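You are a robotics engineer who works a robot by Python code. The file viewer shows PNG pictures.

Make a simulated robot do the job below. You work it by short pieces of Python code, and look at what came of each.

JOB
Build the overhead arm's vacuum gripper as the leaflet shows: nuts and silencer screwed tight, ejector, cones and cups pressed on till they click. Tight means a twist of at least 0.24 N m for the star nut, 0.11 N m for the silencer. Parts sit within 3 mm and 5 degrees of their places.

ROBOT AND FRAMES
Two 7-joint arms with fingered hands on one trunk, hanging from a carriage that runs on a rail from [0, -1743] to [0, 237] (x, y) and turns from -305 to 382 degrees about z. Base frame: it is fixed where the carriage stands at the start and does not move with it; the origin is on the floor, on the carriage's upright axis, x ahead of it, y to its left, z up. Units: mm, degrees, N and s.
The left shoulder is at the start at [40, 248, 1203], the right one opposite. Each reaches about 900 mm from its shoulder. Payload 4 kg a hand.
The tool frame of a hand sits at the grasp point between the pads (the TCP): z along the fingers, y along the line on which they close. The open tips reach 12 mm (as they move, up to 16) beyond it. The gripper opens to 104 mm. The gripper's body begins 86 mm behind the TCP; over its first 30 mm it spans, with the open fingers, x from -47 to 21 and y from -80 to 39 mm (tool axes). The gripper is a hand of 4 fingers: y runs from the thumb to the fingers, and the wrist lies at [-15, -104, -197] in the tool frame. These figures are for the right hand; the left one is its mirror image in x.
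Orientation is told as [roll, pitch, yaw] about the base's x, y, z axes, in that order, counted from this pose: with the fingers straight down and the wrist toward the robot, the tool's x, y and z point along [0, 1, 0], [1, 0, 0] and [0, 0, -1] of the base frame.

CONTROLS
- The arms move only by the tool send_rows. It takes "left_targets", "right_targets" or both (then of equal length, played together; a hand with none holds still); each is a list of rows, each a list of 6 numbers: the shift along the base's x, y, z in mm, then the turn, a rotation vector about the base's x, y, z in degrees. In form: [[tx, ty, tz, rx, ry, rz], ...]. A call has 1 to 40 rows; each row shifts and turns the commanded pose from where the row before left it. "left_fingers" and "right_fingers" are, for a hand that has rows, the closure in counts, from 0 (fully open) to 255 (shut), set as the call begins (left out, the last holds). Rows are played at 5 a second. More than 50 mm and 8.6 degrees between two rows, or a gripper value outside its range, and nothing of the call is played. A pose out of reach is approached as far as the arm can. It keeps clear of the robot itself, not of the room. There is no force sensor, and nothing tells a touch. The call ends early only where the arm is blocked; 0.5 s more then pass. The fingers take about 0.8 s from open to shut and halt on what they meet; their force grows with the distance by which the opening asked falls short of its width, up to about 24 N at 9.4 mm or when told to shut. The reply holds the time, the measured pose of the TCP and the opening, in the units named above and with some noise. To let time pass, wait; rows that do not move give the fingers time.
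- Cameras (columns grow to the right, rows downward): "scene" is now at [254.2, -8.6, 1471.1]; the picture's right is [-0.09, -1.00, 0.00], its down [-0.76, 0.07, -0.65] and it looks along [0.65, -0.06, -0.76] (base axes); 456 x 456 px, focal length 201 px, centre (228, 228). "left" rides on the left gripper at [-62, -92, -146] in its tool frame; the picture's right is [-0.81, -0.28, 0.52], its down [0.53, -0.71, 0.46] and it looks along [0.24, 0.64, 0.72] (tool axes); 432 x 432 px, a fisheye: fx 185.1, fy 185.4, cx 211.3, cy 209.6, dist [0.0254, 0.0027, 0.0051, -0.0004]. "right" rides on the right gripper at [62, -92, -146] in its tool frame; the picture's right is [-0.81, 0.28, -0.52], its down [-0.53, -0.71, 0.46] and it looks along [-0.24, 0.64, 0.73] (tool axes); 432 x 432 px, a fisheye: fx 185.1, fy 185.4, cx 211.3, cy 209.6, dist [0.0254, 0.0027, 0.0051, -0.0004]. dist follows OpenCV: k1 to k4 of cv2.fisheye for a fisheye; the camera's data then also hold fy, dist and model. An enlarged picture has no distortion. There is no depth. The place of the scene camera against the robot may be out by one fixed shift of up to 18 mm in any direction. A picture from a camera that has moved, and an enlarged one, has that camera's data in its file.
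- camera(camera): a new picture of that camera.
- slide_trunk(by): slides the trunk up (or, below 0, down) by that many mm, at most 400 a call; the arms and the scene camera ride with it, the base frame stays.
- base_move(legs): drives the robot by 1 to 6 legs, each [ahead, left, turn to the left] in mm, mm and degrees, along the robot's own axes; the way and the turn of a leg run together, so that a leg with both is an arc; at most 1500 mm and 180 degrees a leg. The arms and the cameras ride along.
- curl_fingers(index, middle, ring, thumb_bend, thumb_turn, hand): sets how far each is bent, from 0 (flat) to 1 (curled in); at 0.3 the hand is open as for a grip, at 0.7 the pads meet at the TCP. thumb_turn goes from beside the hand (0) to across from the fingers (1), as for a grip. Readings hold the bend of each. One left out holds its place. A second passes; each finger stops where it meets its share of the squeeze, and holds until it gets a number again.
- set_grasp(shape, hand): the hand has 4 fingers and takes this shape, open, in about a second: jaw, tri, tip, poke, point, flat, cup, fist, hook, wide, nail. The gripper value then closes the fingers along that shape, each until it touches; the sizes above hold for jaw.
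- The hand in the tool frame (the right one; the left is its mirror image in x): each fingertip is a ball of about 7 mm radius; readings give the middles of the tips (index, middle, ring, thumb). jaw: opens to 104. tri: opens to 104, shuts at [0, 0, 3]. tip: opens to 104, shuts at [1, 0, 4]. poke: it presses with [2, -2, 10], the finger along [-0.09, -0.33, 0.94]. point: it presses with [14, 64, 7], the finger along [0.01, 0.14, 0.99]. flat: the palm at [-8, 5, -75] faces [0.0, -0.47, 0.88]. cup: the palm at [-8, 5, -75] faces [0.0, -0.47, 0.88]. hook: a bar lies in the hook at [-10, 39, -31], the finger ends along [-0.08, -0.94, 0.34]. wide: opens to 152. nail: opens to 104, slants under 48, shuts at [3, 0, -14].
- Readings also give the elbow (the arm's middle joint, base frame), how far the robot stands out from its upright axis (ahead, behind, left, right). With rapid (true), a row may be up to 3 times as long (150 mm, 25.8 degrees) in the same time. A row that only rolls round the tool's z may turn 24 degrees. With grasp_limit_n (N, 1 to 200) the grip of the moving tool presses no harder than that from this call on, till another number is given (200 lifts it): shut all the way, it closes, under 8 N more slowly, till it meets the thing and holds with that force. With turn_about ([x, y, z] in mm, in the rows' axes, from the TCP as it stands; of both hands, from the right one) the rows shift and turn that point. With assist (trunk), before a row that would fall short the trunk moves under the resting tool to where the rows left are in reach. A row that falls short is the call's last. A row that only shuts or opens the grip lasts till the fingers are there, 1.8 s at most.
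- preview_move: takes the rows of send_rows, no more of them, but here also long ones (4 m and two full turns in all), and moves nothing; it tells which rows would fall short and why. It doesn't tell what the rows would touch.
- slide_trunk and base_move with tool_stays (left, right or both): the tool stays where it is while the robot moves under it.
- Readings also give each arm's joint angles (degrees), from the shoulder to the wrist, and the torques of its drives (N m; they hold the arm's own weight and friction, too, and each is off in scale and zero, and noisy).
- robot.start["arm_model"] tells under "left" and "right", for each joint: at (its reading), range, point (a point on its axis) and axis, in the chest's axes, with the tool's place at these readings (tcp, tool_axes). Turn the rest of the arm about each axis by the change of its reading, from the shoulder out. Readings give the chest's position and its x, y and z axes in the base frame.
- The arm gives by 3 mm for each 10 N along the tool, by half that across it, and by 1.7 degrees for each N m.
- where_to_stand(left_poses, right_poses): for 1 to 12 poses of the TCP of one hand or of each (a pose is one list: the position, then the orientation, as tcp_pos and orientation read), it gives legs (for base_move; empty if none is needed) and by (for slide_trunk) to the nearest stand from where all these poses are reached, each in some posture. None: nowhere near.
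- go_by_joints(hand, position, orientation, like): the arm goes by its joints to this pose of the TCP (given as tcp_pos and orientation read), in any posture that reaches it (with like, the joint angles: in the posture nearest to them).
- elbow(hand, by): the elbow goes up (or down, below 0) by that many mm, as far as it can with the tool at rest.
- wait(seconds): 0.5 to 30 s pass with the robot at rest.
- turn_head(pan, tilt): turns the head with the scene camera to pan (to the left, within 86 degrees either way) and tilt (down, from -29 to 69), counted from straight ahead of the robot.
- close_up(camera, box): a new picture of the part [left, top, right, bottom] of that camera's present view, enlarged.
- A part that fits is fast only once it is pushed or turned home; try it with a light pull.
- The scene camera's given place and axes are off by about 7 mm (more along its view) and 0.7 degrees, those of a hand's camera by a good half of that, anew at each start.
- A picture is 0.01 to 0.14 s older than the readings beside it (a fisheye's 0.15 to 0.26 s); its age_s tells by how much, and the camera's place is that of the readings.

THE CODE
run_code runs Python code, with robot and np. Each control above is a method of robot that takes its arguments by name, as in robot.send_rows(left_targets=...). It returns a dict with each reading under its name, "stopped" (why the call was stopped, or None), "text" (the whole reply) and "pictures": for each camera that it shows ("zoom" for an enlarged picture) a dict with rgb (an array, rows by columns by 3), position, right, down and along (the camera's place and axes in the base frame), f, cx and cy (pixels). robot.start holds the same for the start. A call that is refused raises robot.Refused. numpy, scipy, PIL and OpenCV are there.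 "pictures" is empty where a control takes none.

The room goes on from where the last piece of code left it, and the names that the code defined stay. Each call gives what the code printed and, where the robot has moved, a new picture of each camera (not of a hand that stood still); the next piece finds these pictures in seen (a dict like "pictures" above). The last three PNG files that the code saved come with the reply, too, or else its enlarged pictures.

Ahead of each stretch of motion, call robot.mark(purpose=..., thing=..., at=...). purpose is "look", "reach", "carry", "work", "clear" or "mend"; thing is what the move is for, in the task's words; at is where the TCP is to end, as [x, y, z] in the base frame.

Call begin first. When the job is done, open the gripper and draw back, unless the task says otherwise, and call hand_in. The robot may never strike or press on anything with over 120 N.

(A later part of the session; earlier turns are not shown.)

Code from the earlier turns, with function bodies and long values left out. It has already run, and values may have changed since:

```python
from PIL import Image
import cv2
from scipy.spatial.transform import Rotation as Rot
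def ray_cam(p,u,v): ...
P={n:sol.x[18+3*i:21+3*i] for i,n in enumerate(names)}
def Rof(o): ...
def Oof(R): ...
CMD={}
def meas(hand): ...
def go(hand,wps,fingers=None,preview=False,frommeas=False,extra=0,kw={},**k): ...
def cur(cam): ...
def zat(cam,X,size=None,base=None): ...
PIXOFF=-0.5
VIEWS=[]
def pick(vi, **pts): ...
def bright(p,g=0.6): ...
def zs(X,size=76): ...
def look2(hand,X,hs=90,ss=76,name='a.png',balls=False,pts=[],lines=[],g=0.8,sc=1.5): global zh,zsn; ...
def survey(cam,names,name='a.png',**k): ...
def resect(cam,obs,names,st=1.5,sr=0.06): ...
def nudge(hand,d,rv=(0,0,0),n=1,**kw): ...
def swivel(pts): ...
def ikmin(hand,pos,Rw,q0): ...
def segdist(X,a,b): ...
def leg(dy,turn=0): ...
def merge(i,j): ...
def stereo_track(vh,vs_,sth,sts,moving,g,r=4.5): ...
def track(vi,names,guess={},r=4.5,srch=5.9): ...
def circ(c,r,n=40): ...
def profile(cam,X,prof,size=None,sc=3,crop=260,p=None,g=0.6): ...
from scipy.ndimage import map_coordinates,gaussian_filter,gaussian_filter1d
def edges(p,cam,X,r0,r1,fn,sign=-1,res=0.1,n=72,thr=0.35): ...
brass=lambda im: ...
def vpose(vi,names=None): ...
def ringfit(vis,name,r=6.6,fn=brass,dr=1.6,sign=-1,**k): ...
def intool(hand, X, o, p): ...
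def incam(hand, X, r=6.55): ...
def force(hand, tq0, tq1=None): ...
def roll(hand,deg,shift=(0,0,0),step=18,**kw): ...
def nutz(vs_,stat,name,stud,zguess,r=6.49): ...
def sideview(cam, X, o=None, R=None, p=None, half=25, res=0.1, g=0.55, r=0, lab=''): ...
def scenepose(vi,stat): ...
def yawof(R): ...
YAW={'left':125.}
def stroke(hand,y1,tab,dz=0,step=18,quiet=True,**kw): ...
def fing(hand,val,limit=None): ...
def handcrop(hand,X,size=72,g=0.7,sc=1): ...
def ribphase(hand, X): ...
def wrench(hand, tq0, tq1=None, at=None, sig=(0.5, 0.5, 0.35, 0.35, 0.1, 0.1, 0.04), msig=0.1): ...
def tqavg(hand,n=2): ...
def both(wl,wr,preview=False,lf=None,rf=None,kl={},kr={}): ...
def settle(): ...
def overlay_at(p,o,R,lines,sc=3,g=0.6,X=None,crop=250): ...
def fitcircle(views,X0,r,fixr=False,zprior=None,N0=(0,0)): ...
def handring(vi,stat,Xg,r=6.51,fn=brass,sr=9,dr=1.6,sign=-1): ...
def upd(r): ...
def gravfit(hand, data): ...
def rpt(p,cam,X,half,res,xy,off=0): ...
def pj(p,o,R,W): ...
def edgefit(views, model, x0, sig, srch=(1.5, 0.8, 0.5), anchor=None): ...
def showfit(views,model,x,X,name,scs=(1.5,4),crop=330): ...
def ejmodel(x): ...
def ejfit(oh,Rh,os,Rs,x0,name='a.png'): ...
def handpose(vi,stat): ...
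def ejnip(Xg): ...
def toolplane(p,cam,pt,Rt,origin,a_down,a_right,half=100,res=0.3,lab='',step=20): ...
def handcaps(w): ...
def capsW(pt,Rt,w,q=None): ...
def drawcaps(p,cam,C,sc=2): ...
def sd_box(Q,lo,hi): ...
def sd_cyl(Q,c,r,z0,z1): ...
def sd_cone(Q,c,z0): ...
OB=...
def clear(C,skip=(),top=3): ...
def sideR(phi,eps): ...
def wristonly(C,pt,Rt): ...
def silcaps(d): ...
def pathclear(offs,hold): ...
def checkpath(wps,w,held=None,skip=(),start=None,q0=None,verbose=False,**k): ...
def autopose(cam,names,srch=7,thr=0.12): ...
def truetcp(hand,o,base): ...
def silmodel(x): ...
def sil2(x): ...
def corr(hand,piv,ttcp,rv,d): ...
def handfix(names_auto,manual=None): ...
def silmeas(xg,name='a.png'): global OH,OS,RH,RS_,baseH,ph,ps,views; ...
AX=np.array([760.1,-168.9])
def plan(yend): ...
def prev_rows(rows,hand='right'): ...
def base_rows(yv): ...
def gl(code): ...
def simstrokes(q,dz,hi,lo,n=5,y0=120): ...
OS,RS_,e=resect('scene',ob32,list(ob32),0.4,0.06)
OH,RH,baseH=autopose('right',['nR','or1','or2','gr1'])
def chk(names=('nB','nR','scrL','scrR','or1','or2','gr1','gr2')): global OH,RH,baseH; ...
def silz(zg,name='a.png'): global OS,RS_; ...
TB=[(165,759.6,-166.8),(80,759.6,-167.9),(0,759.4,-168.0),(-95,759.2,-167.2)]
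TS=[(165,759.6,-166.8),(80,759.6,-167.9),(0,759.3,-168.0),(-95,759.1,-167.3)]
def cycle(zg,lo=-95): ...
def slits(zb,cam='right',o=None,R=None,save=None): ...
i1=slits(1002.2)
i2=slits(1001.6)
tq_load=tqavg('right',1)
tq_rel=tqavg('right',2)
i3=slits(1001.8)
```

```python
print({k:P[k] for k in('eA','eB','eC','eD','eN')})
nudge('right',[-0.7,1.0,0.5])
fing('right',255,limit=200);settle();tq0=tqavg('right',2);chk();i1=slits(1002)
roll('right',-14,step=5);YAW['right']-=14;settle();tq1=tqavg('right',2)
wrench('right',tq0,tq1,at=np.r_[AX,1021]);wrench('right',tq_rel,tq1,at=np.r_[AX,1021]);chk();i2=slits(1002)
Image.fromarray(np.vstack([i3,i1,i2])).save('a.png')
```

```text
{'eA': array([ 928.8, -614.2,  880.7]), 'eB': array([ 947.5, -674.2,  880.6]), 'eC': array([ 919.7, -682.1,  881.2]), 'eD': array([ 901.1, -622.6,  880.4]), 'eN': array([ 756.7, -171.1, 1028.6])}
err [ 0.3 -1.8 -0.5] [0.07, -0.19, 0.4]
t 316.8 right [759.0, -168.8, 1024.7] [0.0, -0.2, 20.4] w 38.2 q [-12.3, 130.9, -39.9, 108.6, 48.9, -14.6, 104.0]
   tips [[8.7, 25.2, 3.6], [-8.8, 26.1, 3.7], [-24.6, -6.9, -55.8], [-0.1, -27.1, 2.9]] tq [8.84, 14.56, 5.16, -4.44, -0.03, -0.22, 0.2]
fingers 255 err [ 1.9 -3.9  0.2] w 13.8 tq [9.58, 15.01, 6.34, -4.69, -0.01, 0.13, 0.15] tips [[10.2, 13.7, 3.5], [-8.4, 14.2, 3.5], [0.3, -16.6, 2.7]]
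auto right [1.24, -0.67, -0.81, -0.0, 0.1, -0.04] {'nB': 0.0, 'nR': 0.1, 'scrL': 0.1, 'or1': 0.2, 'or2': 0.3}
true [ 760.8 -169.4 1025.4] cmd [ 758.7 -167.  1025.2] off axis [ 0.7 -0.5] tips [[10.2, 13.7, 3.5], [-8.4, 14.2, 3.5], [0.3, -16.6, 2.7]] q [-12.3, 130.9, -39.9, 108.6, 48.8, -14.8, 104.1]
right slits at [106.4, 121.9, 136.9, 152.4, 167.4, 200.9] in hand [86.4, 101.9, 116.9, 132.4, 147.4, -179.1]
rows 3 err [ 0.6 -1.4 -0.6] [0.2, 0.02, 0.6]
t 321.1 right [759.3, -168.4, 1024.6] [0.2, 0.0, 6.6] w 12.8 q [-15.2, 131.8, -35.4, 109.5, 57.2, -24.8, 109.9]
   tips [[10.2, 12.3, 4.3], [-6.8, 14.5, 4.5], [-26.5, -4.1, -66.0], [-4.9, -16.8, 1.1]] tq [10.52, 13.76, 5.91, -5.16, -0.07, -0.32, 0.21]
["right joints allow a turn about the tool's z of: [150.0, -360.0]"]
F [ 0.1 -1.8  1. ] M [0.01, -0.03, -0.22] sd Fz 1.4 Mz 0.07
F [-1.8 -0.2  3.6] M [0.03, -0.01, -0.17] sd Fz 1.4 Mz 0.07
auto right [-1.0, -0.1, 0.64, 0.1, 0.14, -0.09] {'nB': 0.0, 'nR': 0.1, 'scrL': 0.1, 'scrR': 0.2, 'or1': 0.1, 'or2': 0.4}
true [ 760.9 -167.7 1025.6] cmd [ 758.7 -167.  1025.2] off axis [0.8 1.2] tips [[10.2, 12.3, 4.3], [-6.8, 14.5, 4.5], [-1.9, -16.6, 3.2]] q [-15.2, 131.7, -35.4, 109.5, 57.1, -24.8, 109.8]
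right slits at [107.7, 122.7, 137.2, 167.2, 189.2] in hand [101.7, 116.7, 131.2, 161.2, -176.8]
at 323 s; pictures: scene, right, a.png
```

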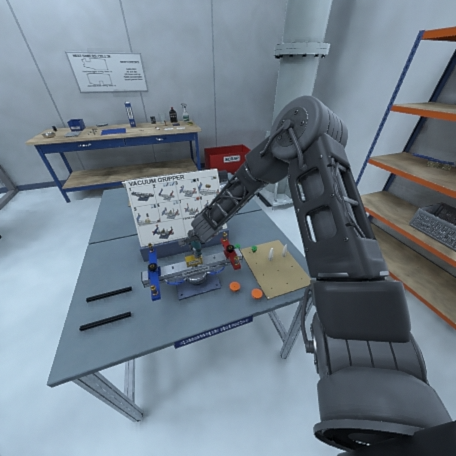

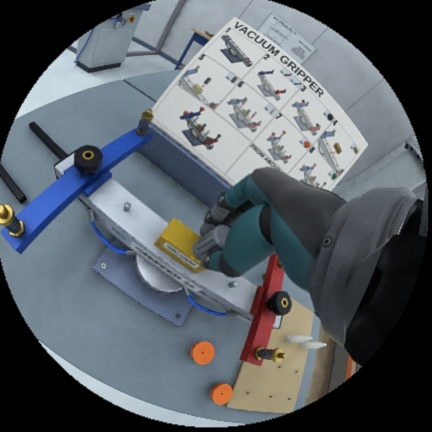

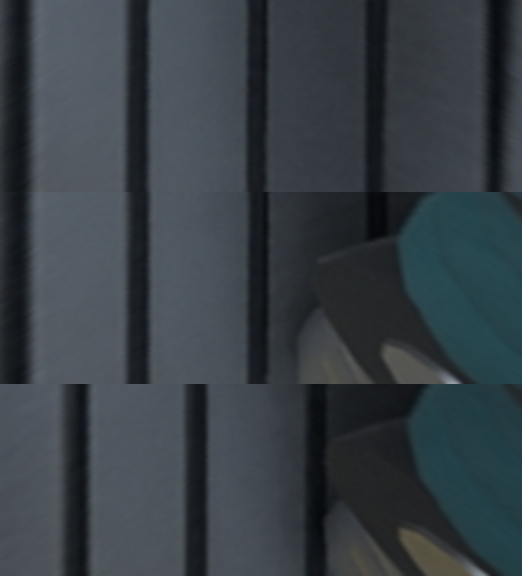

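```python
roll('right',-8,step=4);YAW['right']-=8;settle();tq1=tqavg('right',3);chk();i2=slits(1002)
fing('right',125);tq2=tqavg('right',3)
wrench('right',tq2,tq1,at=np.r_[AX,1021]);print(np.round(tq1-tq2,2).tolist());chk();i3=slits(1002)
Image.fromarray(np.vstack([i1,i2,i3])).save('a.png')
```

```text
rows 2 err [ 0.3 -1.  -1. ] [-0.1, 0.0, 1.2]
t 323.5 right [759.0, -168.0, 1024.2] [-0.1, 0.0, -0.8] w 13.1 q [-16.9, 131.8, -32.6, 109.4, 61.7, -30.6, 112.7]
   tips [[8.4, 13.5, 3.8], [-12.5, 13.6, 3.1], [-26.5, -4.1, -66.0], [-4.3, -16.2, 1.4]] tq [10.64, 13.46, 3.64, -4.88, -0.07, -0.85, 0.37]
["right joints allow a turn about the tool's z of: [140.0, -360.0]"]
auto right [0.29, 1.12, 0.6, 0.03, 0.03, -0.06] {'nB': 0.0, 'nR': 0.1, 'scrL': 0.1, 'scrR': 0.1, 'or1': 0.1, 'or2': 0.1}
true [ 760.5 -167.9 1025.3] cmd [ 758.7 -167.  1025.2] off axis [0.4 1. ] tips [[8.4, 13.5, 3.8], [-10.4, 13.8, 3.7], [-4.3, -16.2, 1.4]] q [-16.8, 131.8, -32.6, 109.4, 61.8, -30.7, 112.8]
right slits at [106.9, 121.9, 136.9, 164.4, 184.4] in hand [108.9, 123.9, 138.9, 166.4, -173.6]
fingers 125 err [ 0.6 -1.2 -0.4] w 52.8 tq [9.76, 13.51, 4.93, -4.91, -0.29, -0.24, 0.13] tips [[9.2, 34.2, 3.4], [-8.7, 32.8, 3.8], [-0.2, -34.1, 2.6]]
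F [ 0.8 -2.2  2.1] M [-0.01, -0.0, -0.41] sd Fz 1.3 Mz 0.07
[0.19, 0.89, -1.0, -1.2, 0.18, -0.82, 0.27]
auto right [-0.07, -1.09, -0.59, -0.04, 0.05, -0.04] {'nB': 0.0, 'nR': 0.1, 'scrL': 0.0, 'scrR': 0.2, 'or1': 0.0, 'or2': 0.1}
true [ 761.  -168.7 1025.7] cmd [ 758.7 -167.  1025.2] off axis [0.9 0.2] tips [[9.2, 34.2, 3.4], [-8.7, 32.8, 3.8], [-0.2, -34.1, 2.6]] q [-17.1, 131.9, -32.4, 109.3, 62.5, -31.2, 112.9]
right slits at [107.7, 121.7, 137.2, 150.7, 165.2, 180.2, 195.7] in hand [109.7, 123.7, 139.2, 152.7, 167.2, -177.8, -162.3]
at 328 s; pictures: scene, right, a.png
```

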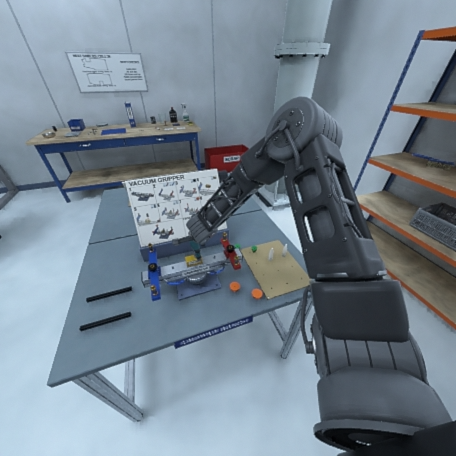

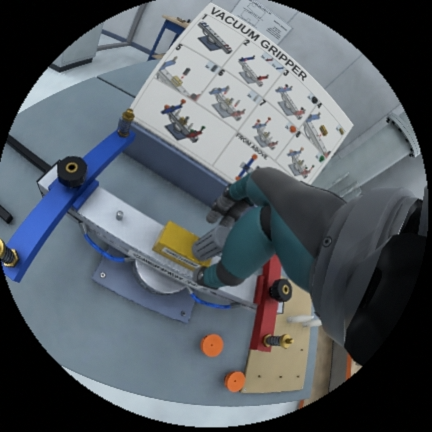

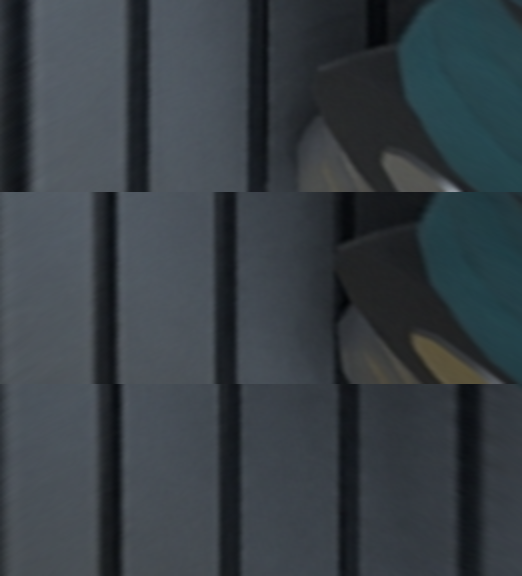

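```python
def ocyl(x,y,r,z0,z1):
    def f(Q):
        dr=np.hypot(Q[:,0]-x,Q[:,1]-y)-r;dz=np.maximum(z0-Q[:,2],Q[:,2]-z1)
        return np.hypot(np.maximum(dr,0),np.maximum(dz,0))+np.minimum(np.maximum(dr,dz),0)
    return f
OB['sil']=ocyl(*AX,12.5,1000,1049.5)
C2=P['cone2']
wps=[([760,-172,1092],[0,0,-2]),([763,-400,1085],[0,0,-3]),([C2[0],C2[1],1000],[0,0,-5]),([C2[0],C2[1],925],[0,0,-5])]
q,end=checkpath(wps,34,blend=[25,80,40]);go('right',wps,preview=True,blend=[25,80,40])
for yw in(-30,0,20,40,60,80):
    for pin in('pinR','pinL'):
        p=np.r_[P[pin][:2],1006]
        print(yw,pin,clear(capsW(p,Rof([0,0,yw]),26),top=2))
p=zs(np.array([765,-555,895.]),50);Image.fromarray(bright(p,0.8)['rgb']).resize((900,900),Image.BICUBIC).save('a.png')
```

```text
17 rows; least clearances [(13.8, 0, 'sil', 'middletip'), (17.0, 1, 'sil', 'indextip'), (19.5, 16, 'cone2', 'thumbtip'), (22.6, 15, 'cone2', 'thumbtip')] q end [  45.  119. -117.   81.   59.    5.   78.] margin 28 elbow [ 441.7 -529.7 1391. ]
17 rows: every row is in reach
right fingertips at the last pose, as now bent (base frame): [[801.0, -588.0, 921.0], [799.0, -606.0, 921.0], [757.0, -619.0, 981.0], [731.0, -592.0, 922.0]]
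-30 pinR [(23.0, 'redbar', 'middletip'), (23.1, 'beam', 'thumbtip')]
-30 pinL [(23.1, 'beam', 'thumbtip'), (24.2, 'ej', 'middle')]
0 pinR [(23.5, 'beam', 'thumbtip'), (29.6, 'nutR', 'ring')]
0 pinL [(23.6, 'beam', 'thumbtip'), (34.1, 'bluebar', 'indextip')]
20 pinR [(23.3, 'beam', 'thumbtip'), (28.6, 'ej', 'indextip')]
20 pinL [(23.3, 'beam', 'thumbtip'), (26.7, 'bluebar', 'indextip')]
40 pinR [(19.7, 'ej', 'index'), (22.0, 'sil', 'index')]
40 pinL [(19.9, 'nutB', 'index'), (21.4, 'bluebar', 'indextip')]
60 pinR [(10.0, 'sil', 'index'), (15.0, 'ej', 'index')]
60 pinL [(11.7, 'nutB', 'index'), (17.8, 'ej', 'thumb')]
80 pinR [(5.8, 'sil', 'index'), (8.4, 'nutR', 'thumb')]
80 pinL [(9.8, 'nutB', 'index'), (14.2, 'ej', 'thumbtip')]
at 328 s; pictures: scene, a.png
```

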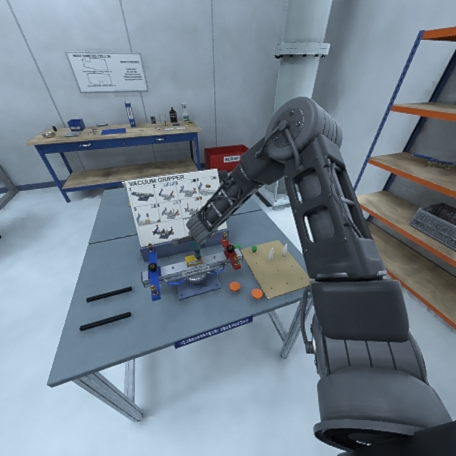

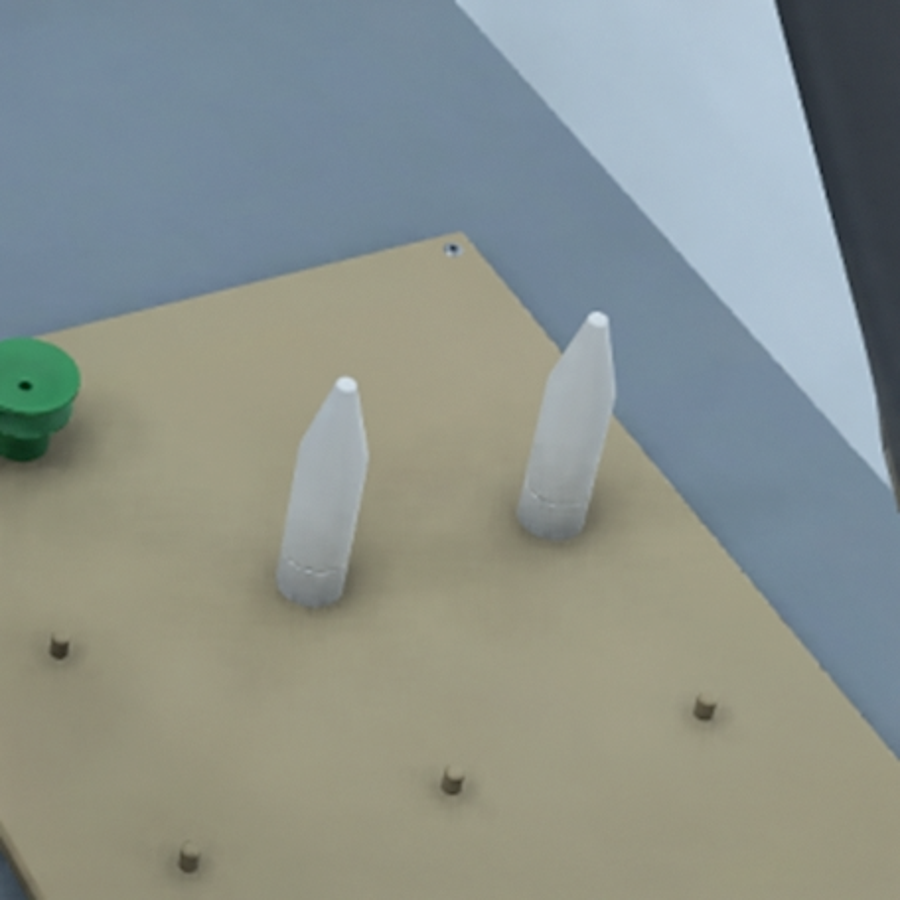

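```python
wps=[([760,-170,1095],[0,0,-2]),([763,-400,1085],[0,0,0]),([C2[0]-1,C2[1]+1,1000],[0,0,5]),([C2[0]-1,C2[1]+1,890],[0,0,5])]
q,end=checkpath(wps,34,blend=[25,80,45]);r=go('right',wps,preview=True,blend=[25,80,45])
if 'every row' in r['text']:
    robot.mark(purpose='reach',thing='white cone',at=[C2[0],C2[1],890])
    go('right',wps,blend=[25,80,45]);settle()
    look2('right',np.array([C2[0],C2[1],890.]),hs=110,ss=50)
```

```text
18 rows; least clearances [(13.6, 0, 'sil', 'middletip'), (14.1, 17, 'cone2', 'ring'), (16.9, 16, 'cone2', 'ring'), (17.2, 1, 'sil', 'middletip')] q end [  43.  112. -124.   74.   69.   18.   67.] margin 23 elbow [ 467.8 -513.4 1363.9]
18 rows: every row is in reach
right fingertips at the last pose, as now bent (base frame): [[798.0, -582.0, 886.0], [799.0, -600.0, 886.0], [761.0, -619.0, 946.0], [731.0, -597.0, 887.0]]
rows 18 err [ 0.5 -1.8 -1.9] [0.21, -0.08, 0.0]
["right joints allow a turn about the tool's z of: [10.0, -50.0]"]
t 332.3 right [764.6, -593.7, 888.1] [0.2, -0.1, 5.0] w 52.6 q [27.9, 108.0, -118.0, 72.9, 80.1, 23.8, 63.7]
   tips [[9.3, 32.4, 4.7], [-8.7, 32.8, 3.8], [-25.0, -7.0, -56.3], [-0.2, -34.1, 2.6]] tq [-1.05, 18.64, 1.9, -5.26, 0.33, 0.24, 0.11]
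at 333 s; pictures: scene, right, a.png
```

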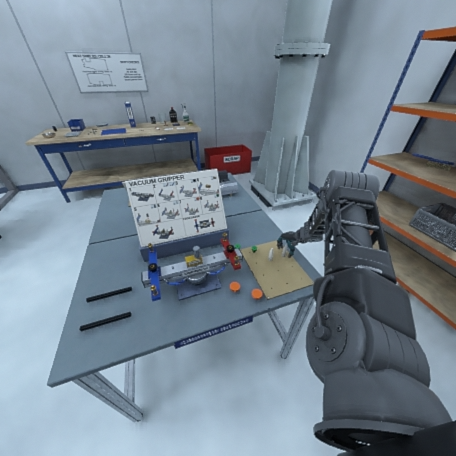

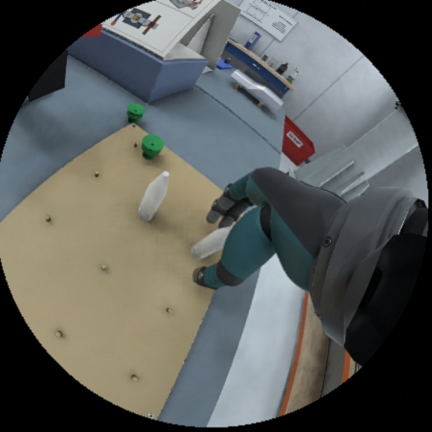

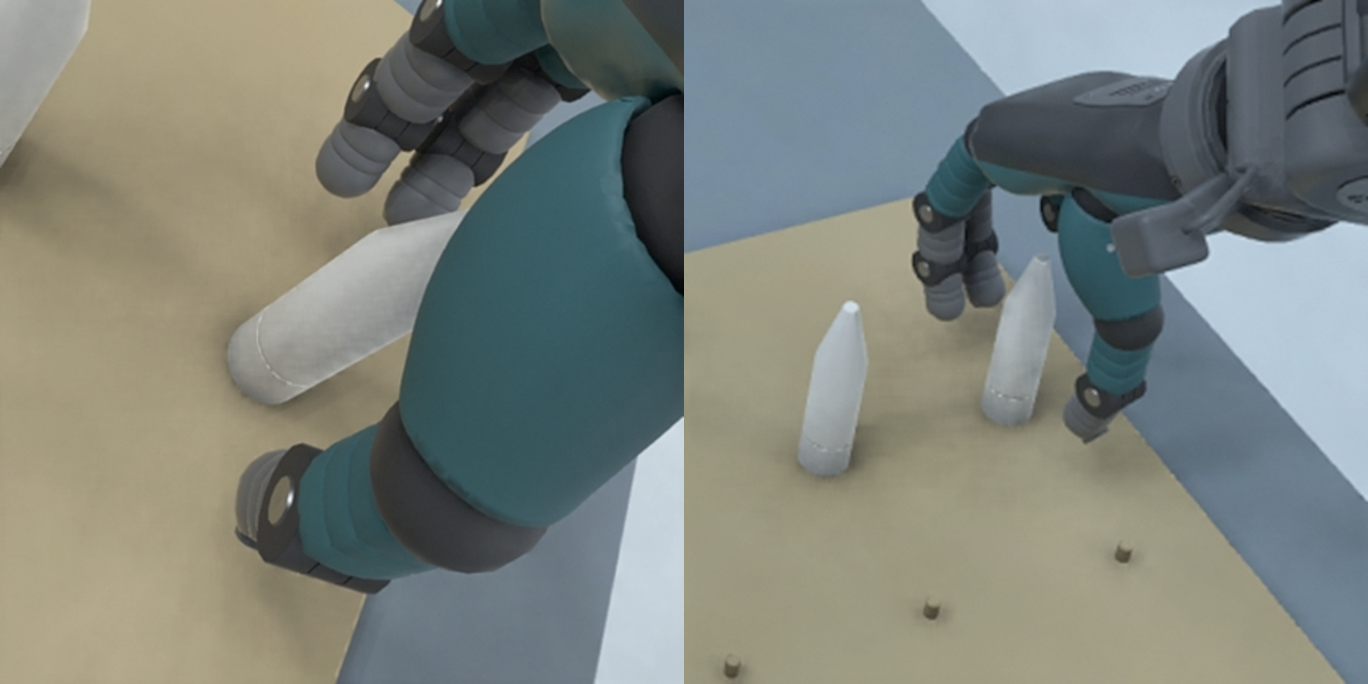

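```python
v=survey('right',['gr1','gr2','cone1','bscrNL','bscrFL','bscrFR'],'a.png',cols=6,srch=5)
def conem(x,oh=None,os_=None,hl=(2,50),hr=(2,26),sl=(2,50),sr=(2,50)):
    c=x[:3];Rm=Rot.from_rotvec(np.radians(np.r_[x[3:5],0])).as_matrix();out={};ax=Rm[:,2];r=x[5]
    for key,o_,tl,tr in(('h',OH,hl,hr),('s',OS,sl,sr)):
        d=o_-c;d=d-ax*(d@ax);D=np.linalg.norm(d);d/=D;s=np.cross(ax,d);ca=r/D;sa=np.sqrt(1-ca*ca)
        out[key+'R']=c+r*(ca*d+sa*s)+np.linspace(*tr,14)[:,None]*ax;out[key+'L']=c+r*(ca*d-sa*s)+np.linspace(*tl,14)[:,None]*ax
        th=np.radians(np.linspace(-70,70,16))[:,None];out[key+'B']=c+r*(np.cos(th)*d+np.sin(th)*s)
        out[key+'N']=out[key+'B']+ax*x[6]
        th=np.radians(np.linspace(90,270,12))[:,None];out[key+'T']=c+x[7]*(np.cos(th)*d+np.sin(th)*s)+ax*x[8]
    return out
```

```text
view 33 right ['gr1', 'gr2', 'cone1', 'bscrFL', 'bscrFR']
at 333 s; pictures: a.png
```

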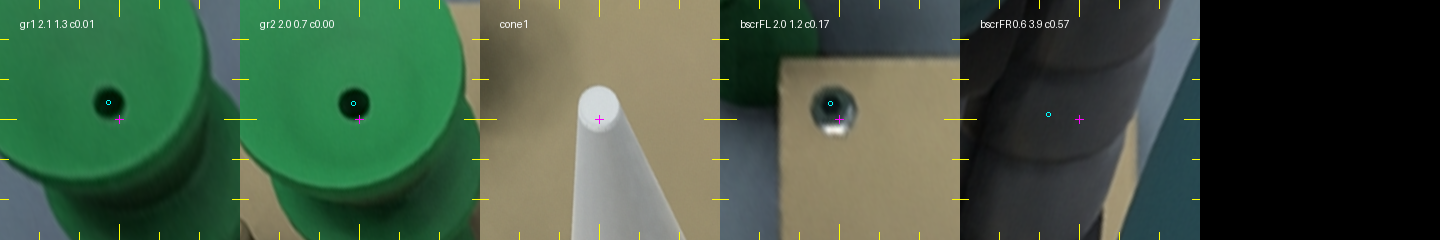

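```python
pick(33,cone1=(599,108),bscrFR=None);ob=VIEWS[33]['obs'];baseH=VIEWS[33]['base']
OH,RH,e=resect('right',ob,list(ob),1.5,0.1);print(np.round(e,2))
SE32=['nB','nR','scrL','scrR','or1','or2','pinL','pinR','gr1']
OS,RS_=scenepose(32,SE32)
ph=zat('right',np.r_[C2[:2],885],60);ps=zs(np.r_[C2[:2],892],34)
m=lambda x:conem(x,hl=(2,50),hr=(2,30))
views=[(ph,OH,RH,['hL','hR','hB'],1),(ps,OS,RS_,['sL','sR','sB','sT'],1)]
x,D=edgefit(views,m,np.r_[C2[:2],857.6,0,0,9,11.5,2.6,75],np.r_[5,5,1,2,2,.5,1,.2,1],srch=(1.5,1,.6,.4));print(np.round(x,2).tolist())
views[0][3].append('hN');showfit(views,m,x,np.r_[C2[:2],888],'a.png',scs=(1.6,1.8),crop=400)
tt=truetcp('right',OH,baseH);print('true tcp',tt,'cmd',CMD['right'][0]);XC=x.copy()
```

```text
[ 0.   0.3 -1.5 -0.   0.  -0.1]
[765.07, -592.63, 858.4, -0.4, -0.77, 8.96, 11.5, 2.61, 75.08]
true tcp [ 766.1 -593.8  890.1] cmd [ 764.1 -591.9  890. ]
at 333 s; pictures: a.png
```

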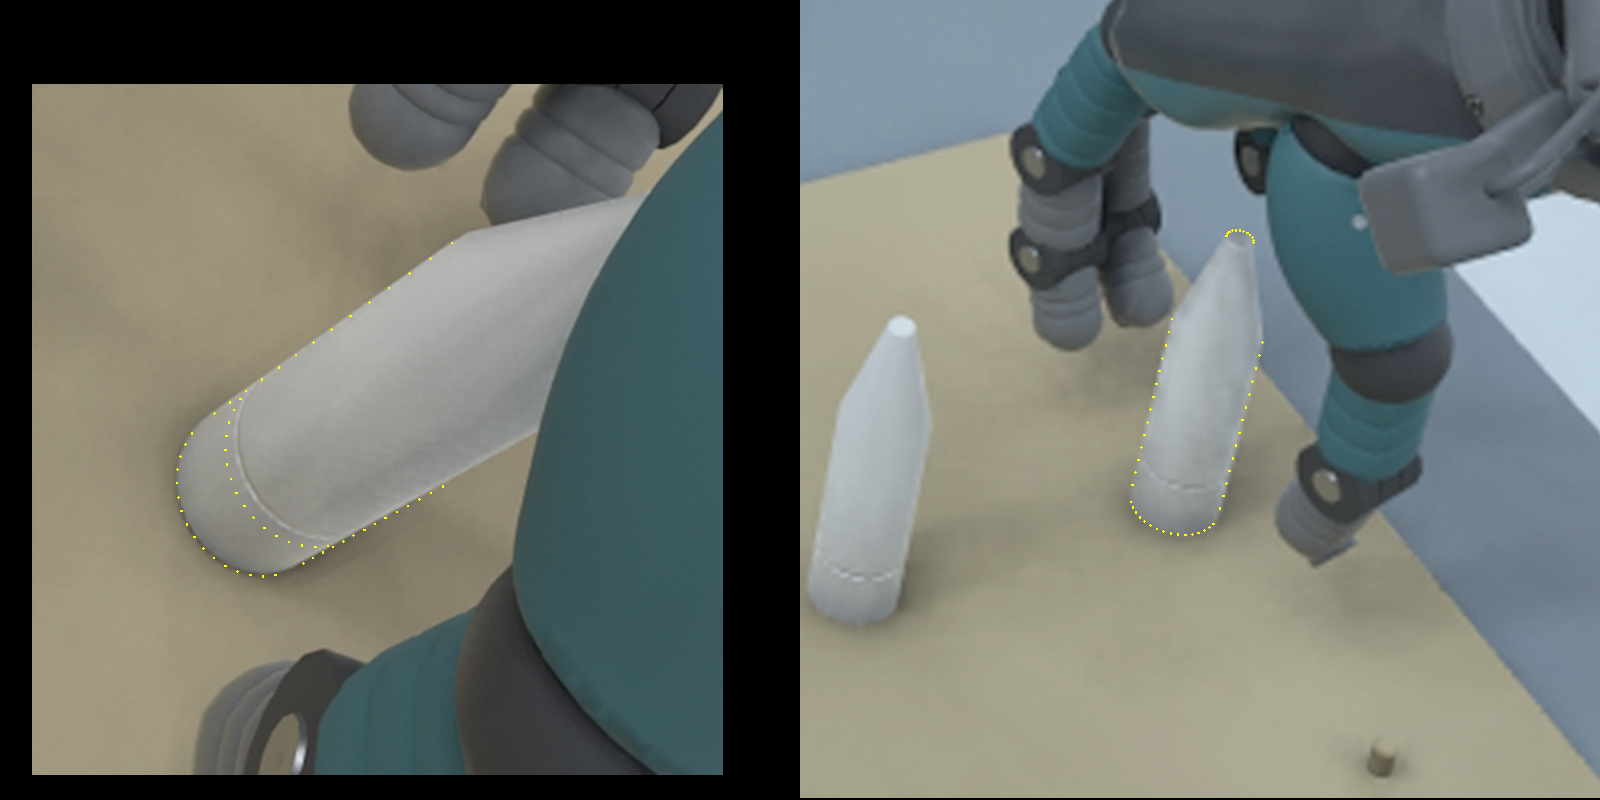

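```python
nudge('right',[-1.0,1.3,0])
fing('right',255,limit=20)
robot.mark(purpose='carry',thing='white cone',at=[760,-68,1012])
look2('right',np.array([C2[0],C2[1],890.]),hs=80,ss=40,lines=[circ([765.1,-592.7,z],9) for z in(858,910)])
```

```text
err [ 1.1 -2.  -2.1] [0.12, -0.19, 0.4]
t 333.2 right [764.2, -592.6, 887.9] [0.1, -0.2, 5.4] w 52.6 q [27.9, 108.1, -117.9, 73.1, 79.9, 24.0, 63.4]
   tips [[9.3, 32.4, 4.7], [-8.7, 32.8, 3.8], [-25.0, -7.0, -56.3], [-0.2, -34.1, 2.6]] tq [-1.2, 18.86, 2.2, -5.72, 0.35, 0.26, 0.07]
fingers 255 err [ 1.3 -1.9 -2. ] w 9.1 tq [-1.73, 18.5, 1.45, -5.5, 0.3, 0.25, 0.08] tips [[9.3, 6.7, 4.3], [-8.5, 9.8, 3.5], [0.1, -16.0, 2.9]]
at 335 s; pictures: scene, right, a.png
```

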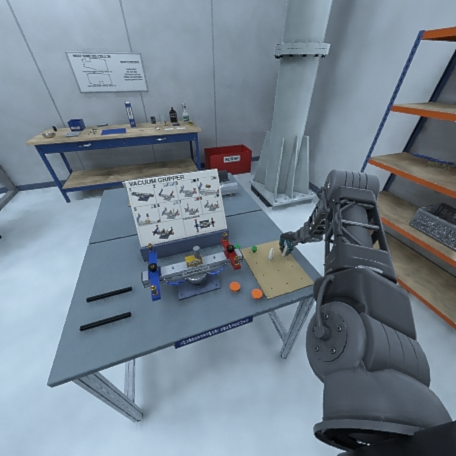

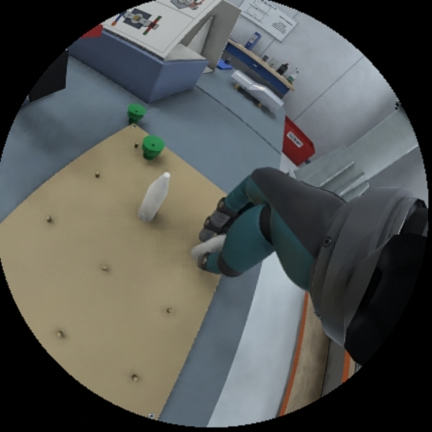

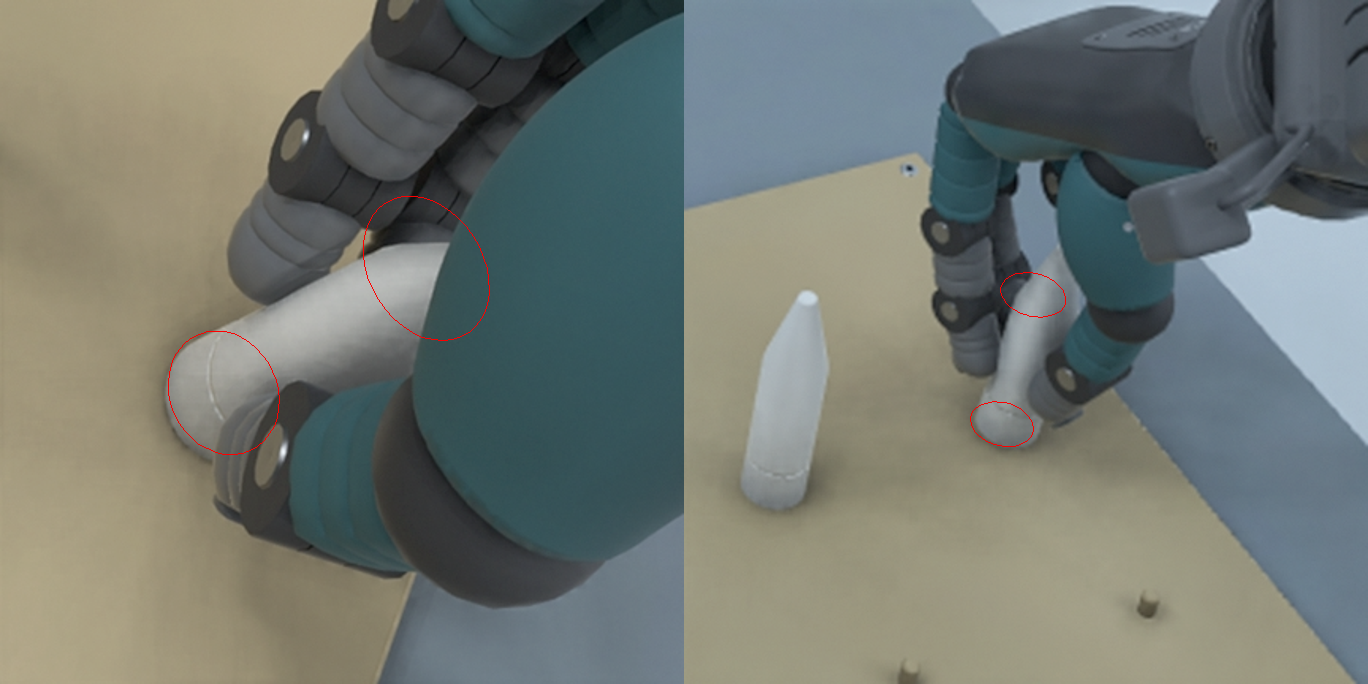

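```python
OH,RH=handpose(33,['gr1','gr2','cone1','bscrFL']);baseH=cur('right')
ph=zat('right',np.r_[C2[:2],885],60);ps=zs(np.r_[C2[:2],892],34)
m=lambda x:conem(x,hl=(3,50),hr=(38,50),sl=(2,50),sr=(2,10))
views=[(ph,OH,RH,['hL','hB'],1),(ps,OS,RS_,['sL','sR','sB'],1)]
x,D=edgefit(views,m,np.r_[764.5,-592.9,858,1,-4,9,14,2.6,75],np.r_[3,3,1,4,4,.02,.1,.02,.1],srch=(1.5,1,.6,.4));print(np.round(x,2).tolist())
views[0][3].extend(['hN','hR']);views[1][3].extend(['sN','sT']);showfit(views,m,x,np.r_[C2[:2],888],'a.png',scs=(1.6,1.8),crop=400)
tt=truetcp('right',OH,baseH);print('true tcp',tt,'cmd',CMD['right'][0])
```

```text
resect [-0.39, -0.96, 1.13, 0.07, 0.03, 0.03] ['gr1', 'gr2', 'cone1', 'bscrFL']
[763.79, -593.88, 858.79, 1.0, -4.17, 9.0, 14.0, 2.6, 75.0]
true tcp [ 765.3 -592.7  891.4] cmd [ 763.1 -590.6  890. ]
at 335 s; pictures: a.png
```

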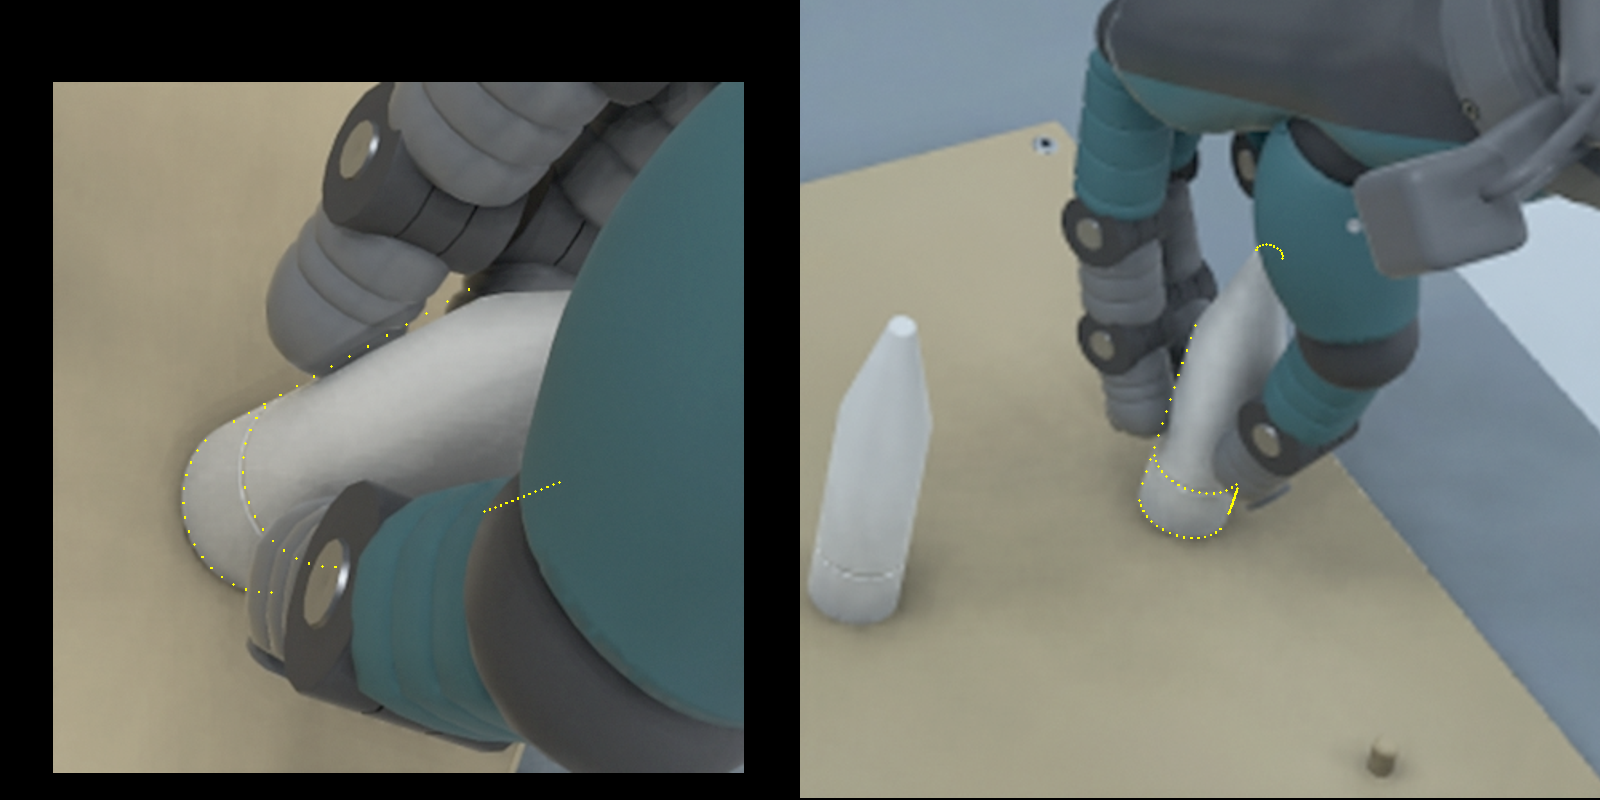

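```python
print(OS)
def heldpose(x,tt):
    Rt=meas('right')[1];ax=Rot.from_rotvec(np.radians(np.r_[x[3:5],0])).as_matrix()[:,2]
    return Rt.T@(x[:3]-tt),Rt.T@ax
def place(bt,at,X,yaw):
    # TCP pose that puts the held part's mouth at X with its axis upright
    Rn=Rof([0,0,yaw]);a=Rn@at;v=np.cross(a,[0,0,1]);Rn=Rot.from_rotvec(v/np.linalg.norm(v)*np.arcsin(np.linalg.norm(v))).as_matrix()@Rn
    return np.array(X,float)-Rn@bt,Rn
bt,at=heldpose(x,tt);print(bt,at)
OB.pop('cone2',None)
pc,Rc=CMD['right'];axw=meas('right')[1]@at
pT,RT=place(bt,at,P['pinL']+[0,0,9],-45);pT=pT+[-0.7,1.2,-1]
held=[(bt+at*9,bt+at*50,9)]
wps=[(pc+axw*60,Rc),([760,-470,1075],[0,0,-8]),([760,-230,1112],[0,3,-28]),(pT+[0,0,95],RT),(pT,RT)]
kw=dict(blend=[40,90,60,45])
q,end=checkpath(wps,14,held=held,**kw);r=go('right',wps,preview=True,**kw);print(pT,Oof(RT))
```

```text
[ 190.9 -100.  1585.5]
[-1.  -1.7 32.7] [-0.  -0.1 -1. ]
21 rows; least clearances [(3.8, 0, 'pegs', 'held'), (20.2, 20, 'beam', 'held'), (30.3, 1, 'pegs', 'held'), (31.6, 14, 'sil', 'held')] q end [-47. 132.   6.  85.  96. -66. 125.] margin 15 elbow [ 532.3 -252.4 1433.9]
21 rows: every row is in reach
right fingertips at the last pose, as now bent (base frame): [[775.0, -69.0, 1017.0], [765.0, -84.0, 1017.0], [745.0, -86.0, 1081.0], [753.0, -59.0, 1020.0]]
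[ 763.   -68.7 1022.2] [ -0.5   4.  -45. ]
at 335 s; pictures: scene
```

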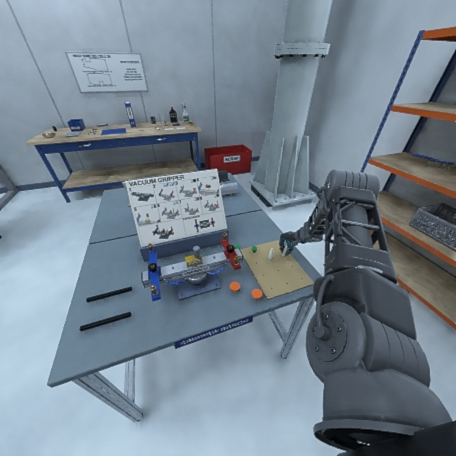

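```python
go('right',wps,**kw);settle()
v=survey('right',['pinR','pinL','nB','nR','scrL','scrR','or1','or2','gr1','rN','rF','bN2','bF2'],'b.png',cols=7,srch=5)
look2('right',P['pinL']+[0,0,20],hs=90,ss=40)
```

```text
rows 21 err [ 0.1 -1.8  0.8] [0.17, 0.04, 0.41]
["right joints allow a turn about the tool's z of: [50.0, -80.0]"]
t 340.0 right [763.1, -70.5, 1023.0] [-0.4, 4.2, -44.6] w 4.5 q [-46.1, 130.4, 6.8, 86.2, 94.6, -66.7, 125.0]
   tips [[10.8, 2.9, 3.5], [-8.5, 10.7, 4.1], [-26.1, -3.6, -65.9], [0.7, -13.9, 2.0]] tq [16.25, 8.78, 5.66, -4.75, -0.53, -0.29, 0.15]
view 34 right ['pinR', 'pinL', 'nB', 'nR', 'scrL', 'scrR', 'or1', 'or2', 'gr1', 'rN', 'rF', 'bN2', 'bF2']
at 341 s; pictures: scene, right, b.png, a.png
```

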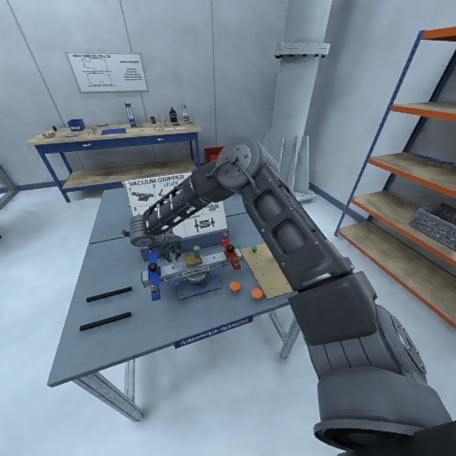

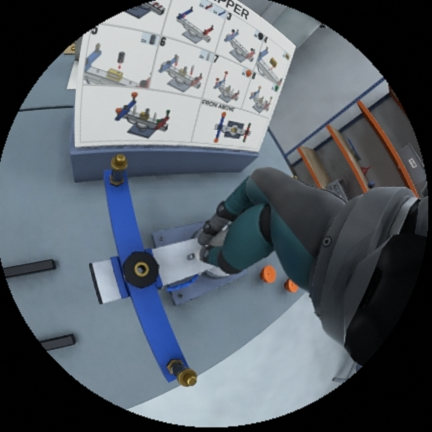

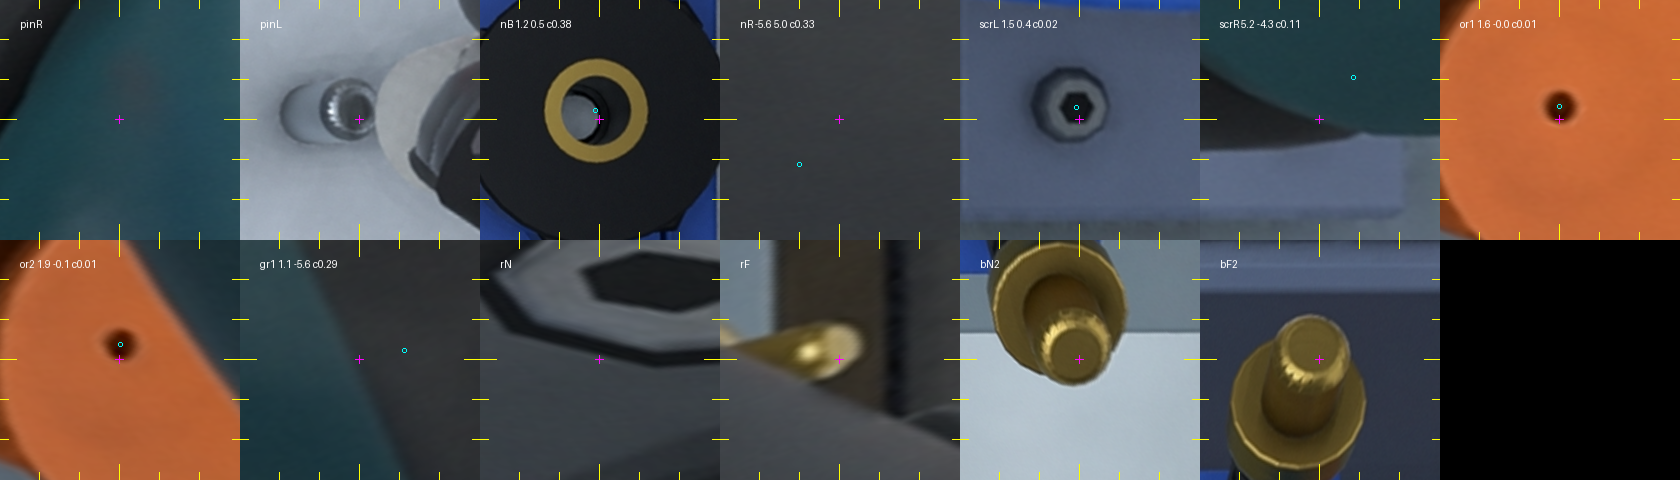

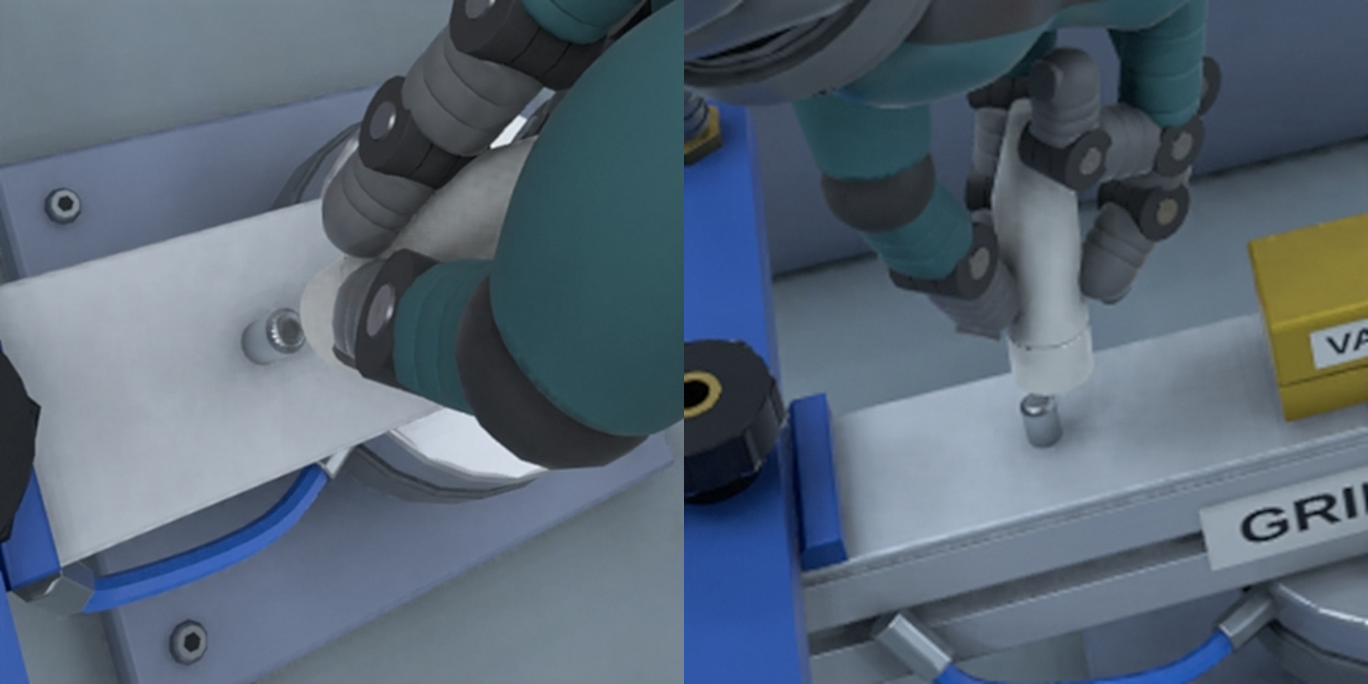

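```python
pick(34,pinR=None,pinL=(355,107),nB=(596,110),nR=None,scrR=None,gr1=None,bN2=(1074,357),bF2=(1313,345))
ob=VIEWS[34]['obs'];baseH=VIEWS[34]['base']
OH,RH,e=resect('right',ob,list(ob),1.5,0.12);print(np.round(e,2),{n:round(float(np.linalg.norm(np.cross(P[n]-OH,RH@ray_cam(*ob[n][:3])))),1) for n in ob})
OS,RS_=scenepose(32,SE32)
tt=truetcp('right',OH,baseH);print('true tcp',tt,'cmd',CMD['right'][0])
ph=zat('right',P['pinL']+[0,0,25],60);ps=zs(P['pinL']+[0,0,38],34)
m=lambda x:conem(x,hl=(1,12),hr=(1,6),sl=(1,13),sr=(1,13))
views=[(ph,OH,RH,['hB','hN','hL','hR'],1),(ps,OS,RS_,['sL','sR','sB','sN','sT'],1)]
showfit(views,m,np.r_[759,-70,992,-3,0,9,14,2.6,75],P['pinL']+[0,0,32],'a.png',scs=(1.8,2.0),crop=430)
```

```text
[-0.8 -0.8 -0.8 -0.   0.1 -0.1] {'nB': 0.2, 'scrL': 0.1, 'or1': 0.1, 'or2': 0.1, 'pinL': 0.3, 'bN2': 0.4, 'bF2': 0.1}
true tcp [ 763.7  -72.2 1023.3] cmd [ 763.   -68.7 1022.2]
at 341 s; pictures: a.png
```

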